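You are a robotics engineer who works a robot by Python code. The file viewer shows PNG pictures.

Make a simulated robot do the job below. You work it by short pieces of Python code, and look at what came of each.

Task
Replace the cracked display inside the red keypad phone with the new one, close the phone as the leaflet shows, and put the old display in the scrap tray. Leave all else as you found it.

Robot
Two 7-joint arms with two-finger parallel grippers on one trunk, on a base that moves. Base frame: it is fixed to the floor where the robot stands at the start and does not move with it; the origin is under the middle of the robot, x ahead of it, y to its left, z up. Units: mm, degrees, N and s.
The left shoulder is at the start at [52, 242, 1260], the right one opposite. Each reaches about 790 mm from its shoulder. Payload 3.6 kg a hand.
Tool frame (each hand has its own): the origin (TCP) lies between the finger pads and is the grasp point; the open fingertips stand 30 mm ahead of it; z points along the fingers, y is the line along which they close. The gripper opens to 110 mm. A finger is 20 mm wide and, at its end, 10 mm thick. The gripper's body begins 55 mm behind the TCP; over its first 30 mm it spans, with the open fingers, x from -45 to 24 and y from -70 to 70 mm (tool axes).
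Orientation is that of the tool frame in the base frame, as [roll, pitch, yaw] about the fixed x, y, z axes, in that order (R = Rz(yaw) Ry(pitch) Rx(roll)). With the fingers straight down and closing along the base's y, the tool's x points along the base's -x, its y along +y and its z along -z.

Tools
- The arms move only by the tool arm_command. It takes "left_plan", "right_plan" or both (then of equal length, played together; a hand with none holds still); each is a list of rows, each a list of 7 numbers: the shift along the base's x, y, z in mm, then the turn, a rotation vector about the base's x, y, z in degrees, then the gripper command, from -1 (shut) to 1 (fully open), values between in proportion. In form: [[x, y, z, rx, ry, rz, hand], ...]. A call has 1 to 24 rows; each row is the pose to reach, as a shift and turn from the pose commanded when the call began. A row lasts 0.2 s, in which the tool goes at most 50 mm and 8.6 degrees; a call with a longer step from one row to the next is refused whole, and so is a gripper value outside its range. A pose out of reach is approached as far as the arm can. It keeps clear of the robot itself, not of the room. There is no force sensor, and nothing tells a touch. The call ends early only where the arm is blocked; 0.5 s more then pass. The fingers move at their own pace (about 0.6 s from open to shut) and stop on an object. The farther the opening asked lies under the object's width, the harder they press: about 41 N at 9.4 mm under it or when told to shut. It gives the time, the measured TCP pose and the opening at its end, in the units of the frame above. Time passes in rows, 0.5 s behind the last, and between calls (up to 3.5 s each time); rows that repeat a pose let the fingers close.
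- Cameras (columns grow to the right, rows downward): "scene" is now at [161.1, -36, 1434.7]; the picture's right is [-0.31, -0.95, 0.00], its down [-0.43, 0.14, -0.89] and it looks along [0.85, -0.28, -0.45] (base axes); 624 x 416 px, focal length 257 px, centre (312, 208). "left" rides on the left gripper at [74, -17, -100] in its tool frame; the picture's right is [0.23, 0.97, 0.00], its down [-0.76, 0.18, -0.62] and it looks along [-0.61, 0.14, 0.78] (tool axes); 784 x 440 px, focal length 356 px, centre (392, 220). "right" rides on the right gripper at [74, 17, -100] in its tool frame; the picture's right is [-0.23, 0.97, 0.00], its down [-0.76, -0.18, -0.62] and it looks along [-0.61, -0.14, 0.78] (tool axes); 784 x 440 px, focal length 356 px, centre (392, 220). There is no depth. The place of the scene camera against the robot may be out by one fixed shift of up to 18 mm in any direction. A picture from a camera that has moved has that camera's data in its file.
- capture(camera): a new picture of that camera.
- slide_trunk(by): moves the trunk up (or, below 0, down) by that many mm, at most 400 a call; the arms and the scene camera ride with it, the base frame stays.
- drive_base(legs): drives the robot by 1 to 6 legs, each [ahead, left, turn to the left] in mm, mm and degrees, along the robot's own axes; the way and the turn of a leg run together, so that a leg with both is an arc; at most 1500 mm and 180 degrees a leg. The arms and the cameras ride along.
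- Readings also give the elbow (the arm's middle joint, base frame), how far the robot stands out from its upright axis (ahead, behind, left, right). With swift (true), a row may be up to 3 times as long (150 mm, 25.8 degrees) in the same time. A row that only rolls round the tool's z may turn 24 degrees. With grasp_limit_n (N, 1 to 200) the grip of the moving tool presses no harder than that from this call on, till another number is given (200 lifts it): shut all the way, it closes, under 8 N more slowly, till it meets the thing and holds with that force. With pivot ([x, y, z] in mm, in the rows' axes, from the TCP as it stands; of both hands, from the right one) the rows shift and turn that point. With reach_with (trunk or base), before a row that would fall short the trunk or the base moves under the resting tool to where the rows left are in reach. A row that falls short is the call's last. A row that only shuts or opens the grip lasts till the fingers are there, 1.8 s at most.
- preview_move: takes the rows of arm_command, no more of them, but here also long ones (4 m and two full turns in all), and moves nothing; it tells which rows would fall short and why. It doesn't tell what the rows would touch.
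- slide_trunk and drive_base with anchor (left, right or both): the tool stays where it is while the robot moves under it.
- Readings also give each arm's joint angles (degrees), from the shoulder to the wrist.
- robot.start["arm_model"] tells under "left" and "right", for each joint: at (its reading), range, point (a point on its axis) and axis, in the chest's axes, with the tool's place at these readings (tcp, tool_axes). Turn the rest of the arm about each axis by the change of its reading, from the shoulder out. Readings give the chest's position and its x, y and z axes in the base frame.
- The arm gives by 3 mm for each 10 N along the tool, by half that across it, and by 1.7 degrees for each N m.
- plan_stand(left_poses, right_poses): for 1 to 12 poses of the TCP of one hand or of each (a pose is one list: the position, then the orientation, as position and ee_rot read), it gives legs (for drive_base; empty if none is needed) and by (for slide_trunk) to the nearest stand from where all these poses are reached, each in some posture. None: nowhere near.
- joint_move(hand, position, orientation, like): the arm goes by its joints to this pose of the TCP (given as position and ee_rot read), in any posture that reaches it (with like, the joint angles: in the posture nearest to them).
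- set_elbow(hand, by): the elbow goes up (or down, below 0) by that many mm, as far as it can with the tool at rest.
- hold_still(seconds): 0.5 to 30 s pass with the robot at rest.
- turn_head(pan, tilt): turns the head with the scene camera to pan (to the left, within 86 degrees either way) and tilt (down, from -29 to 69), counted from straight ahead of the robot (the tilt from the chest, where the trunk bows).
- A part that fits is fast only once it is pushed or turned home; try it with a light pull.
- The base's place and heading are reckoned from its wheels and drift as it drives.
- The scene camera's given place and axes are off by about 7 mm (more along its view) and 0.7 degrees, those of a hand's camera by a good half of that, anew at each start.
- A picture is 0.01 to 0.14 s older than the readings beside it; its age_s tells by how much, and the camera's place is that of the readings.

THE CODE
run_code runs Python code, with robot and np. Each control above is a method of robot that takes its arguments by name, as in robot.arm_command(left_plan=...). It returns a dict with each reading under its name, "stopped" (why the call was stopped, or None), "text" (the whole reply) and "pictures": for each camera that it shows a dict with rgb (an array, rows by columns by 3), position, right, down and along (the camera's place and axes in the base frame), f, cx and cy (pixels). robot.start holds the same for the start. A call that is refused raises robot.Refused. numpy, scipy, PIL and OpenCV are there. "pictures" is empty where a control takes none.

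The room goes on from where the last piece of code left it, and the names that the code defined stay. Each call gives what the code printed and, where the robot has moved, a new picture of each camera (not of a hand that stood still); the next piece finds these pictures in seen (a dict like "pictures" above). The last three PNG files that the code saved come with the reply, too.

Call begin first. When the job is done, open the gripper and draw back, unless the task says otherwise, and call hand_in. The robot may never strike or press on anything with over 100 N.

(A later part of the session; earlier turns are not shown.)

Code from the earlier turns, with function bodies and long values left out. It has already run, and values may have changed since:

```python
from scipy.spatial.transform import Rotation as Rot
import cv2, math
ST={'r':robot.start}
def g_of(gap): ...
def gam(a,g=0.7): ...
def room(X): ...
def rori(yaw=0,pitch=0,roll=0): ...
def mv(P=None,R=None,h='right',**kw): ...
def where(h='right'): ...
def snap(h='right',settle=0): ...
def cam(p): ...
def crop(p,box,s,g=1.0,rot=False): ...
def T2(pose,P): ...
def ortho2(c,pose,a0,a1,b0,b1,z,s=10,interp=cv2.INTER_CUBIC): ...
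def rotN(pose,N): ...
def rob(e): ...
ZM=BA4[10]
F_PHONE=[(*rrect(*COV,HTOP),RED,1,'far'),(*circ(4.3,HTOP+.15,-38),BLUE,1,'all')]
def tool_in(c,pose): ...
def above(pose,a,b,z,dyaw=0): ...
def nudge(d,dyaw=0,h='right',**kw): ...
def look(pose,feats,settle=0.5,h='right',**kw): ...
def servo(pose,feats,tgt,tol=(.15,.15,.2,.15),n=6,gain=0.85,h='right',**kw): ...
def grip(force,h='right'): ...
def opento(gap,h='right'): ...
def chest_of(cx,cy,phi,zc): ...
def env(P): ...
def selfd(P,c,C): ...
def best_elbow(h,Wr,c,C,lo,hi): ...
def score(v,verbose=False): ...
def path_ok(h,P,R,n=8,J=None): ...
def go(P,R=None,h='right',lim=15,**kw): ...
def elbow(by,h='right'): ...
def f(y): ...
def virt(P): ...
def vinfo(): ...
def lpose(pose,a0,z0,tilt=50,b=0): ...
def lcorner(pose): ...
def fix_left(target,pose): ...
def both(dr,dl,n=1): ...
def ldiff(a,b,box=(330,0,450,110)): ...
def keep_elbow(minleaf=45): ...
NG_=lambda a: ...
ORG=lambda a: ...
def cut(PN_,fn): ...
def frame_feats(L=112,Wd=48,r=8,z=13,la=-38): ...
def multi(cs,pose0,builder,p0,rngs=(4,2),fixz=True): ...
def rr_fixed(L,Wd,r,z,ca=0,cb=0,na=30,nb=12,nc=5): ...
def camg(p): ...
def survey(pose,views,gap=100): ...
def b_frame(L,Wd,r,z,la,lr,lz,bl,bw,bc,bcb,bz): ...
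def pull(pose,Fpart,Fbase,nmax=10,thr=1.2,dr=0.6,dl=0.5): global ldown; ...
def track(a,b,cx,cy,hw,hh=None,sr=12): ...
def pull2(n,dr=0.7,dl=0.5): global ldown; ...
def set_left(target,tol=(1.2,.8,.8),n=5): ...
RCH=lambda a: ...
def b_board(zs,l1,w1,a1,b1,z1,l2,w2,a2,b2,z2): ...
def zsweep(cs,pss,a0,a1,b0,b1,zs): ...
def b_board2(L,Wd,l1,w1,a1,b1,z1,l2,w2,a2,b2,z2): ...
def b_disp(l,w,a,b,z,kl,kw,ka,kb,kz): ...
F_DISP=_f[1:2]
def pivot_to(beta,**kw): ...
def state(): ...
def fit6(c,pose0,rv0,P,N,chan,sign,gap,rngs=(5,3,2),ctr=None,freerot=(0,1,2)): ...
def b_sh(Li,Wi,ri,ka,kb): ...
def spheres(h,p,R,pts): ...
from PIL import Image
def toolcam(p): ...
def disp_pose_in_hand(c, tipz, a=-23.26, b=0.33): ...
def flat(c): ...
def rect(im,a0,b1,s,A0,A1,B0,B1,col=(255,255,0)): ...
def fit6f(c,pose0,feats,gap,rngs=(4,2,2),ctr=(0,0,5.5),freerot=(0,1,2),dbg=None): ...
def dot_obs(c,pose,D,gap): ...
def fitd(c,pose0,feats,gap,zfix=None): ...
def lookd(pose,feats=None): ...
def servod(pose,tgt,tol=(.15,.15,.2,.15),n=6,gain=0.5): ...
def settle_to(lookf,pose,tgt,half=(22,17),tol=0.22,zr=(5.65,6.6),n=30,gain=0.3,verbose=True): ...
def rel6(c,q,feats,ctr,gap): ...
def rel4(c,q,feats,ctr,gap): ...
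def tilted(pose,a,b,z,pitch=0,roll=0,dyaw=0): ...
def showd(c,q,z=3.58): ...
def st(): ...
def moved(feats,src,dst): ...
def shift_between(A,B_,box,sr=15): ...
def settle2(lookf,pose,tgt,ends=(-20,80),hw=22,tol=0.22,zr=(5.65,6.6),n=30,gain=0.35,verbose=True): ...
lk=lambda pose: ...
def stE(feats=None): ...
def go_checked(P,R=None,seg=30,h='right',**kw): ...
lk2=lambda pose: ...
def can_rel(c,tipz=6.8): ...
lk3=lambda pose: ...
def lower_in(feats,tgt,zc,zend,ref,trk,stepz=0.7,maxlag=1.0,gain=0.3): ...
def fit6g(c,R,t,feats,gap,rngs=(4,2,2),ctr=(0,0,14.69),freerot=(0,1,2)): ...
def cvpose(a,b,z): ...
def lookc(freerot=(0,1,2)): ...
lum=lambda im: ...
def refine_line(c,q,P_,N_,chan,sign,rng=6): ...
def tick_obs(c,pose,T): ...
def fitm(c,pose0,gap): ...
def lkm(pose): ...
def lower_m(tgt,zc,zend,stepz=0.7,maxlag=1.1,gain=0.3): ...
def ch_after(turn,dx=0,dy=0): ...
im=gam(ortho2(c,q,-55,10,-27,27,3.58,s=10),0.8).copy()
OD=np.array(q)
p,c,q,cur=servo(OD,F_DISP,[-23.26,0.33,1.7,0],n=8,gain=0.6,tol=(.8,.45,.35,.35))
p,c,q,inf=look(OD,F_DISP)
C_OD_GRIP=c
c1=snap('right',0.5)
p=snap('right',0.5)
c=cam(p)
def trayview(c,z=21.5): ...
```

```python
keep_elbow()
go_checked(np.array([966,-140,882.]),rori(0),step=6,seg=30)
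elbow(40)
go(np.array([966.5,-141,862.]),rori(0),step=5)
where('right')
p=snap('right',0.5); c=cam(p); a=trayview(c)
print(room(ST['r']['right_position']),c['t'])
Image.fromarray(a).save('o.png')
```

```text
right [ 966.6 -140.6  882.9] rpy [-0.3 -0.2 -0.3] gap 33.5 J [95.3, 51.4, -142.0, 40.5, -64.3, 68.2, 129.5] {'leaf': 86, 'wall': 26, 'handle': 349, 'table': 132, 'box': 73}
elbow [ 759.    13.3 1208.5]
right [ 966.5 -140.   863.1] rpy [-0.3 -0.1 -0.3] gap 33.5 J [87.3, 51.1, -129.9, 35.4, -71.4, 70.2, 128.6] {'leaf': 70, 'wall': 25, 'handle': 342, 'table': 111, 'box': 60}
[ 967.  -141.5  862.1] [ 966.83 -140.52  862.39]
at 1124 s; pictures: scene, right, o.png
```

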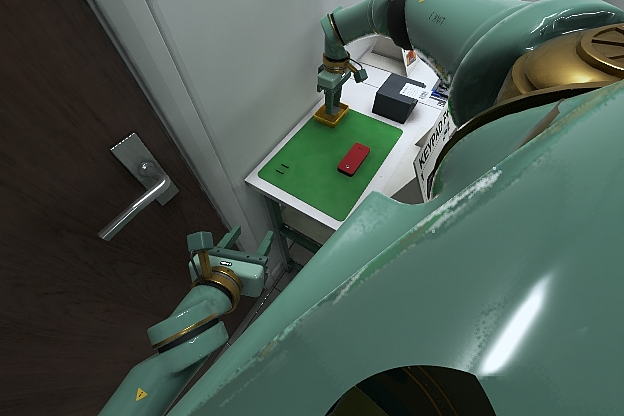

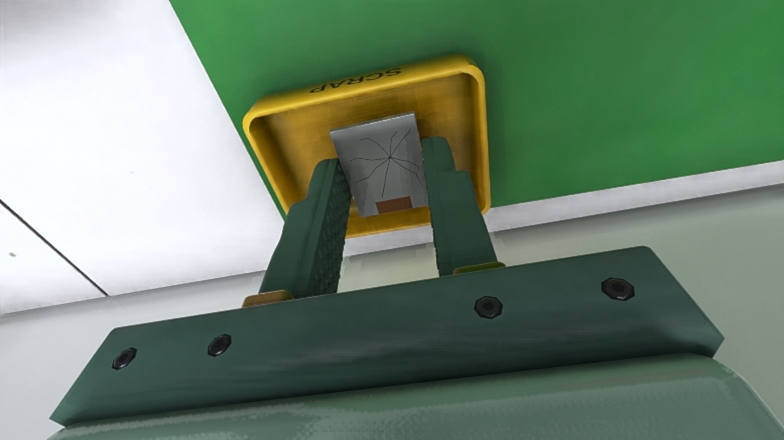

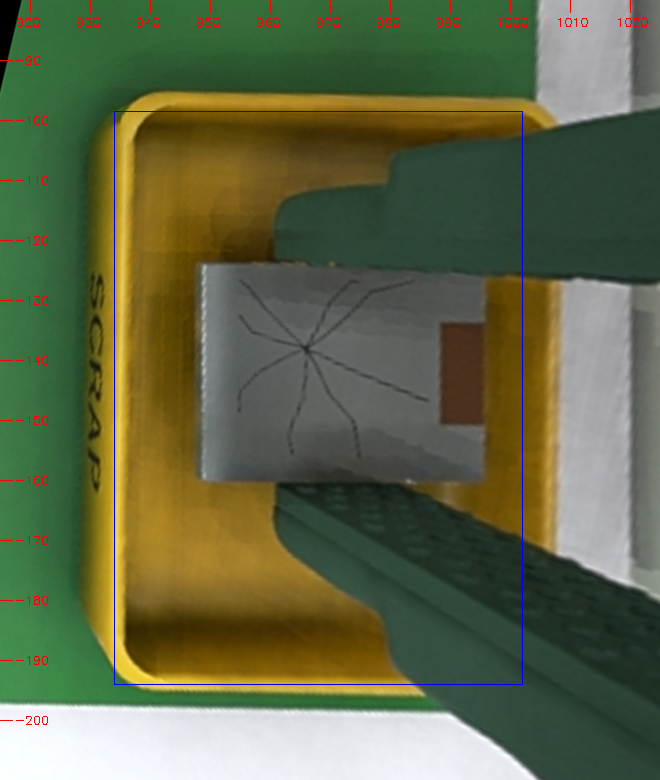

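```python
go(np.array([967.5,-141.5,846.]),rori(0),step=4); where('right')
go(np.array([967.5,-141.5,837.0]),rori(0),step=2); where('right')
p=snap('right',0.5); Image.fromarray(np.asarray(p['rgb'])).save('r0.png')
r=mv(g=g_of(39),hold=6); print(r['right_finger_gap'])
nudge([0,0,12],step=3); nudge([-1,1,30],step=7)
where('right')
mv(g=g_of(70),hold=3,grasp_limit_n=30)
p=snap('right',0.5); c=cam(p)
Image.fromarray(trayview(c,4.5)).save('o.png')
```

```text
right [ 967.4 -141.9  845.8] rpy [-0.4 -0.1 -0.2] gap 33.5 J [82.4, 48.9, -125.1, 29.7, -72.2, 71.3, 126.0] {'leaf': 57, 'wall': 24, 'handle': 331, 'table': 95, 'box': 55}
right [ 966.1 -140.5  838.2] rpy [-0.3 -0.1 -0.3] gap 33.5 J [80.5, 47.9, -124.3, 27.4, -71.2, 71.1, 124.9] {'leaf': 53, 'wall': 25, 'handle': 327, 'table': 87, 'box': 52}
39.6
right [ 966.2 -140.3  878.2] rpy [-0.3 -0.2 -0.1] gap 39.6 J [90.7, 53.8, -127.9, 40.1, -77.3, 72.0, 131.0] {'leaf': 76, 'wall': 25, 'handle': 350, 'table': 128, 'box': 71}
at 1133 s; pictures: scene, right, r0.png, o.png
```

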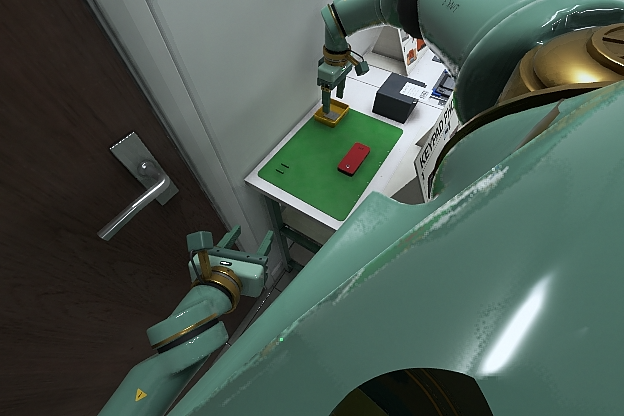

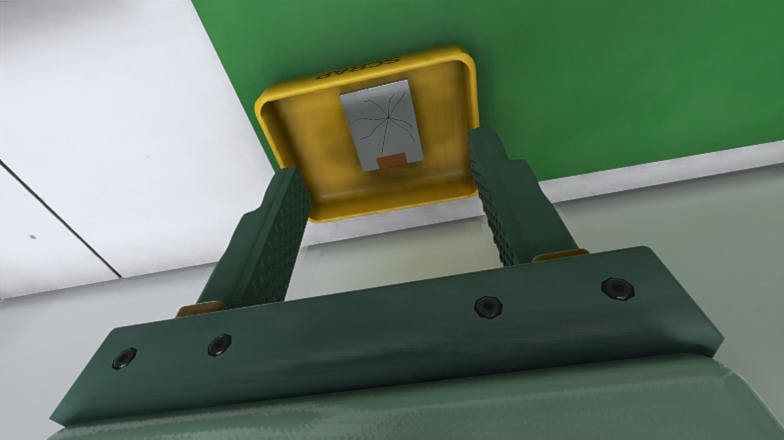

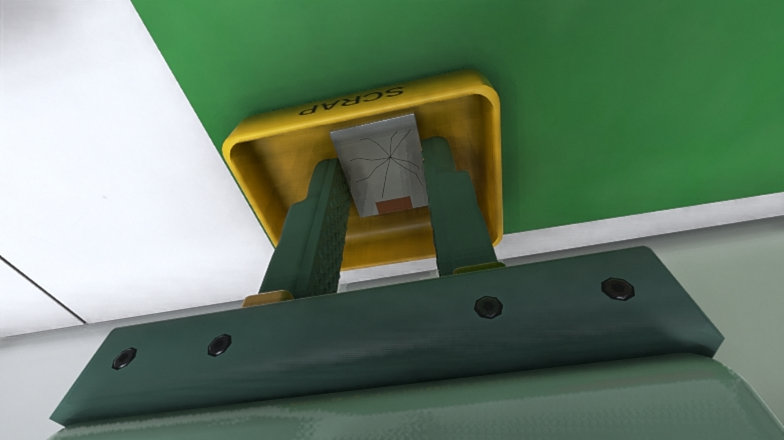

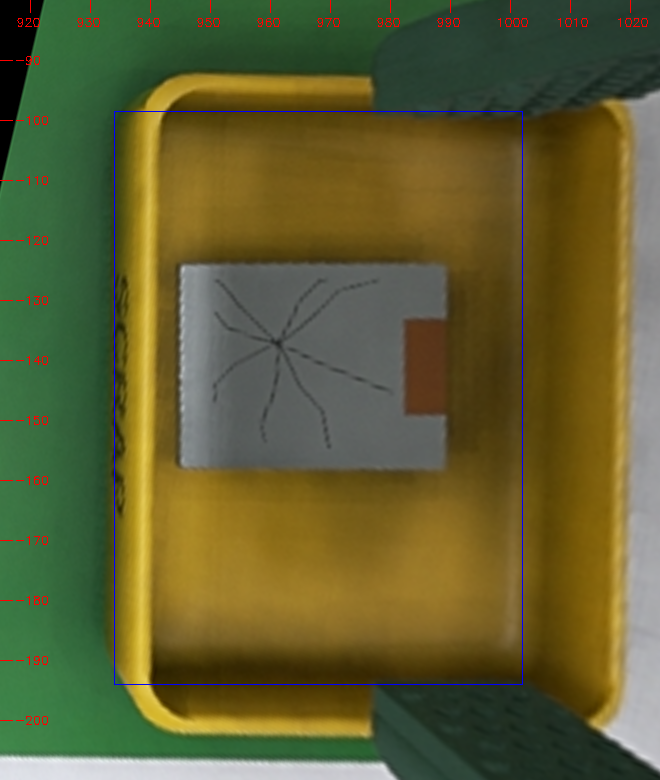

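```python
go(np.array([945,-115,900.]),rori(20),step=8,astep=5)
go_checked(np.array([880,-30,900.]),rori(70),step=10,seg=35,astep=5)
keep_elbow()
go(np.array([835,-15,890.]),rori(88),step=8); where('right')
p,c,q,inf=look([824,-13,ZM,-91.2],F_PHONE,rngs=(10,5,3,2)); print(q,inf)
r6=fit6g(c,Rot.from_euler('z',q[3],degrees=True),T2(q,[0,0,14.69]),F_PHONE,p['gap']); print(r6['t']-[0,0,ZM],r6['R'].as_euler('xyz',degrees=True),r6['n'])
Image.fromarray(np.asarray(p['rgb'])).save('r0.png')
go_checked(np.array([870,130,1000.]),rori(88),step=15,seg=60)
mv(g=1,hold=3,grasp_limit_n=200); mv(g=1,h='left',hold=3,grasp_limit_n=200)
where('right'); where('left')
s=robot.capture(camera='scene')['pictures']['scene']
Image.fromarray(crop(s,(230,50,470,250),5)).save('s.png')
```

```text
right [835.1 -13.9 889.9] rpy [-0.3  0.1 87.9] gap 70.5 J [100.4, 87.7, -123.0, 106.0, -119.0, 73.1, 84.0] {'leaf': 42, 'wall': 154, 'handle': 338, 'table': 139, 'box': 127}
[825.09 -14.31 803.15 -90.94] {'n': 189, 'rms': 0.01, 'sd': array([0.03, 0.12, 0.16, 0.04])}
[825.09 -14.38  14.4 ] [ -0.03   0.1  -90.93] 189
right [ 868.2  130.2 1000.9] rpy [-0.3  0.1 87.8] gap 110.0 J [107.1, 77.9, -110.3, 127.6, -123.9, 97.0, 104.1] {'leaf': 104, 'wall': 105, 'handle': 187, 'table': 249, 'box': 308}
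left [868.1 353.9 908. ] rpy [  0.3  61.9 111.2] gap 109.5 J [32.7, 17.3, -78.1, 115.3, 15.6, -53.7, -133.5] {'leaf': 210, 'wall': 128, 'handle': 78, 'table': 208, 'box': 569}
at 1149 s; pictures: scene, right, left, r0.png, s.png
```

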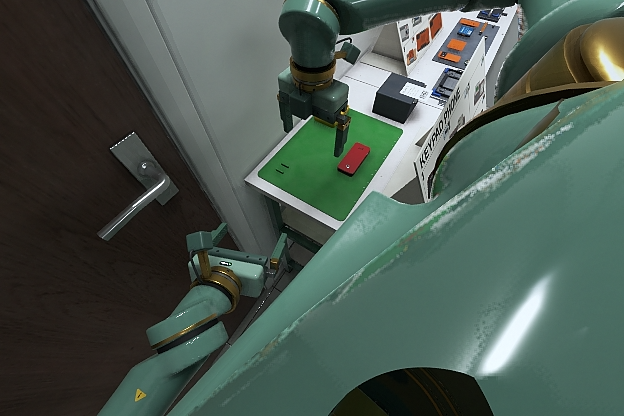

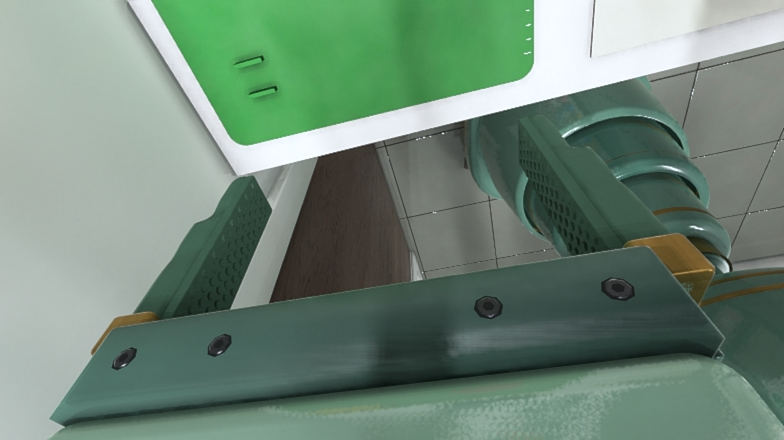

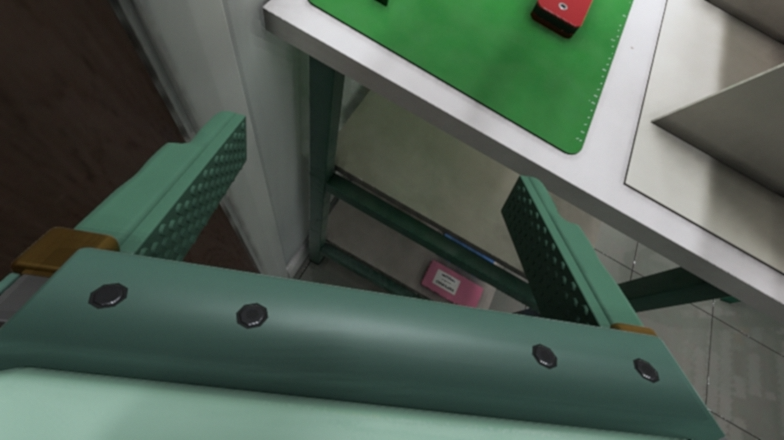

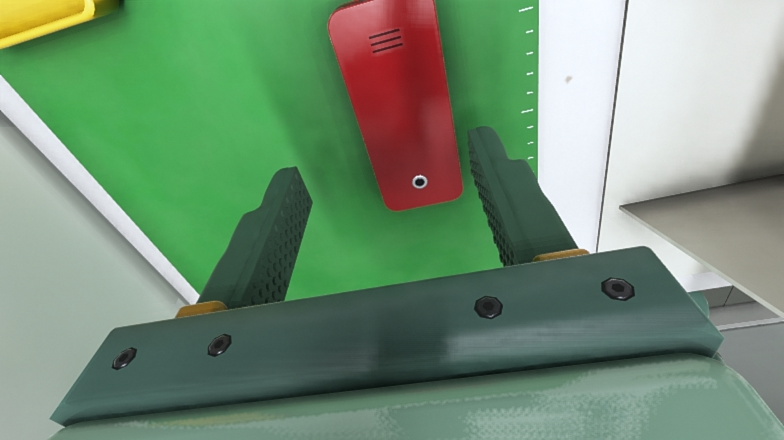

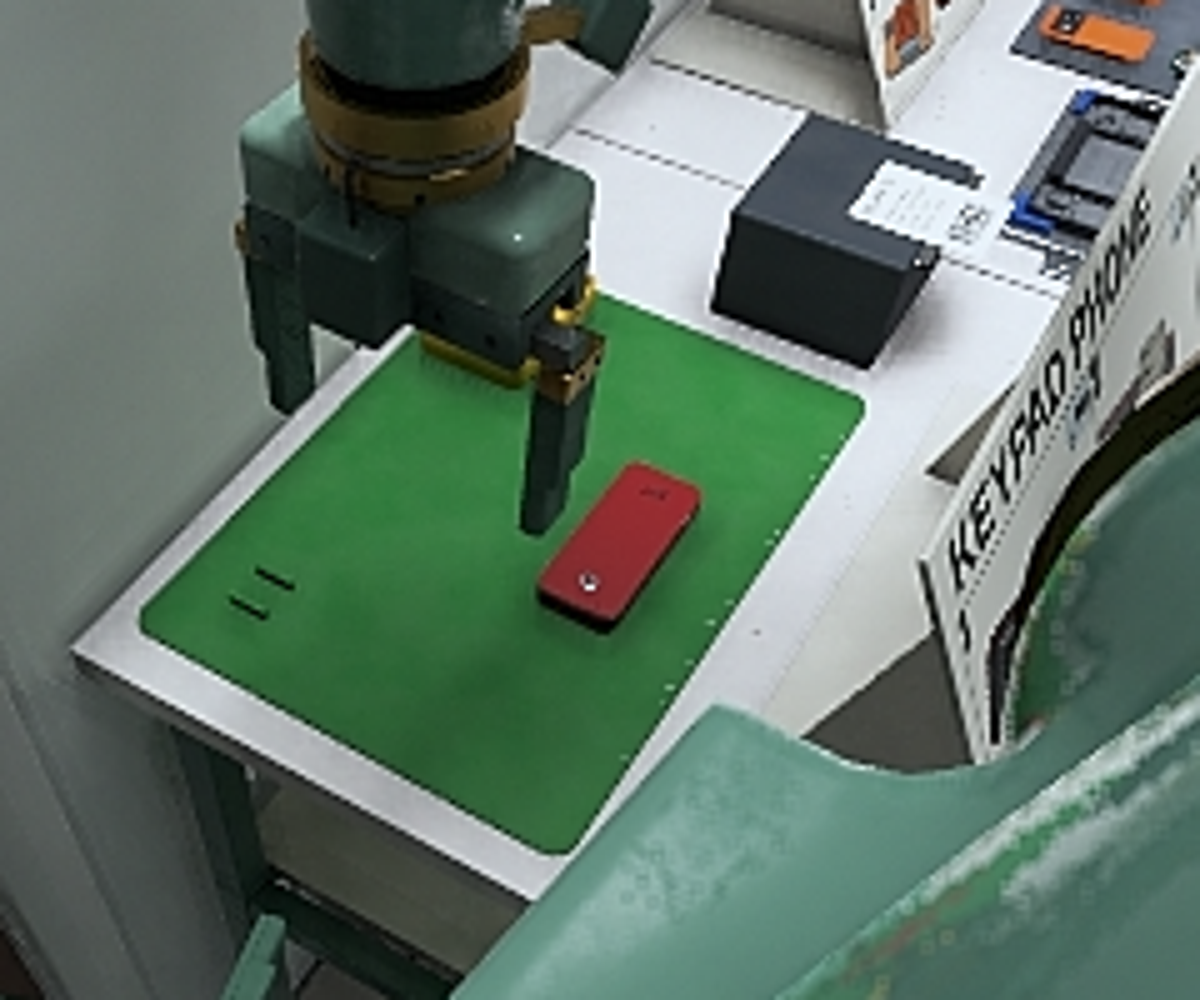

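Request:
hand_in()

```text
Handed in.
```

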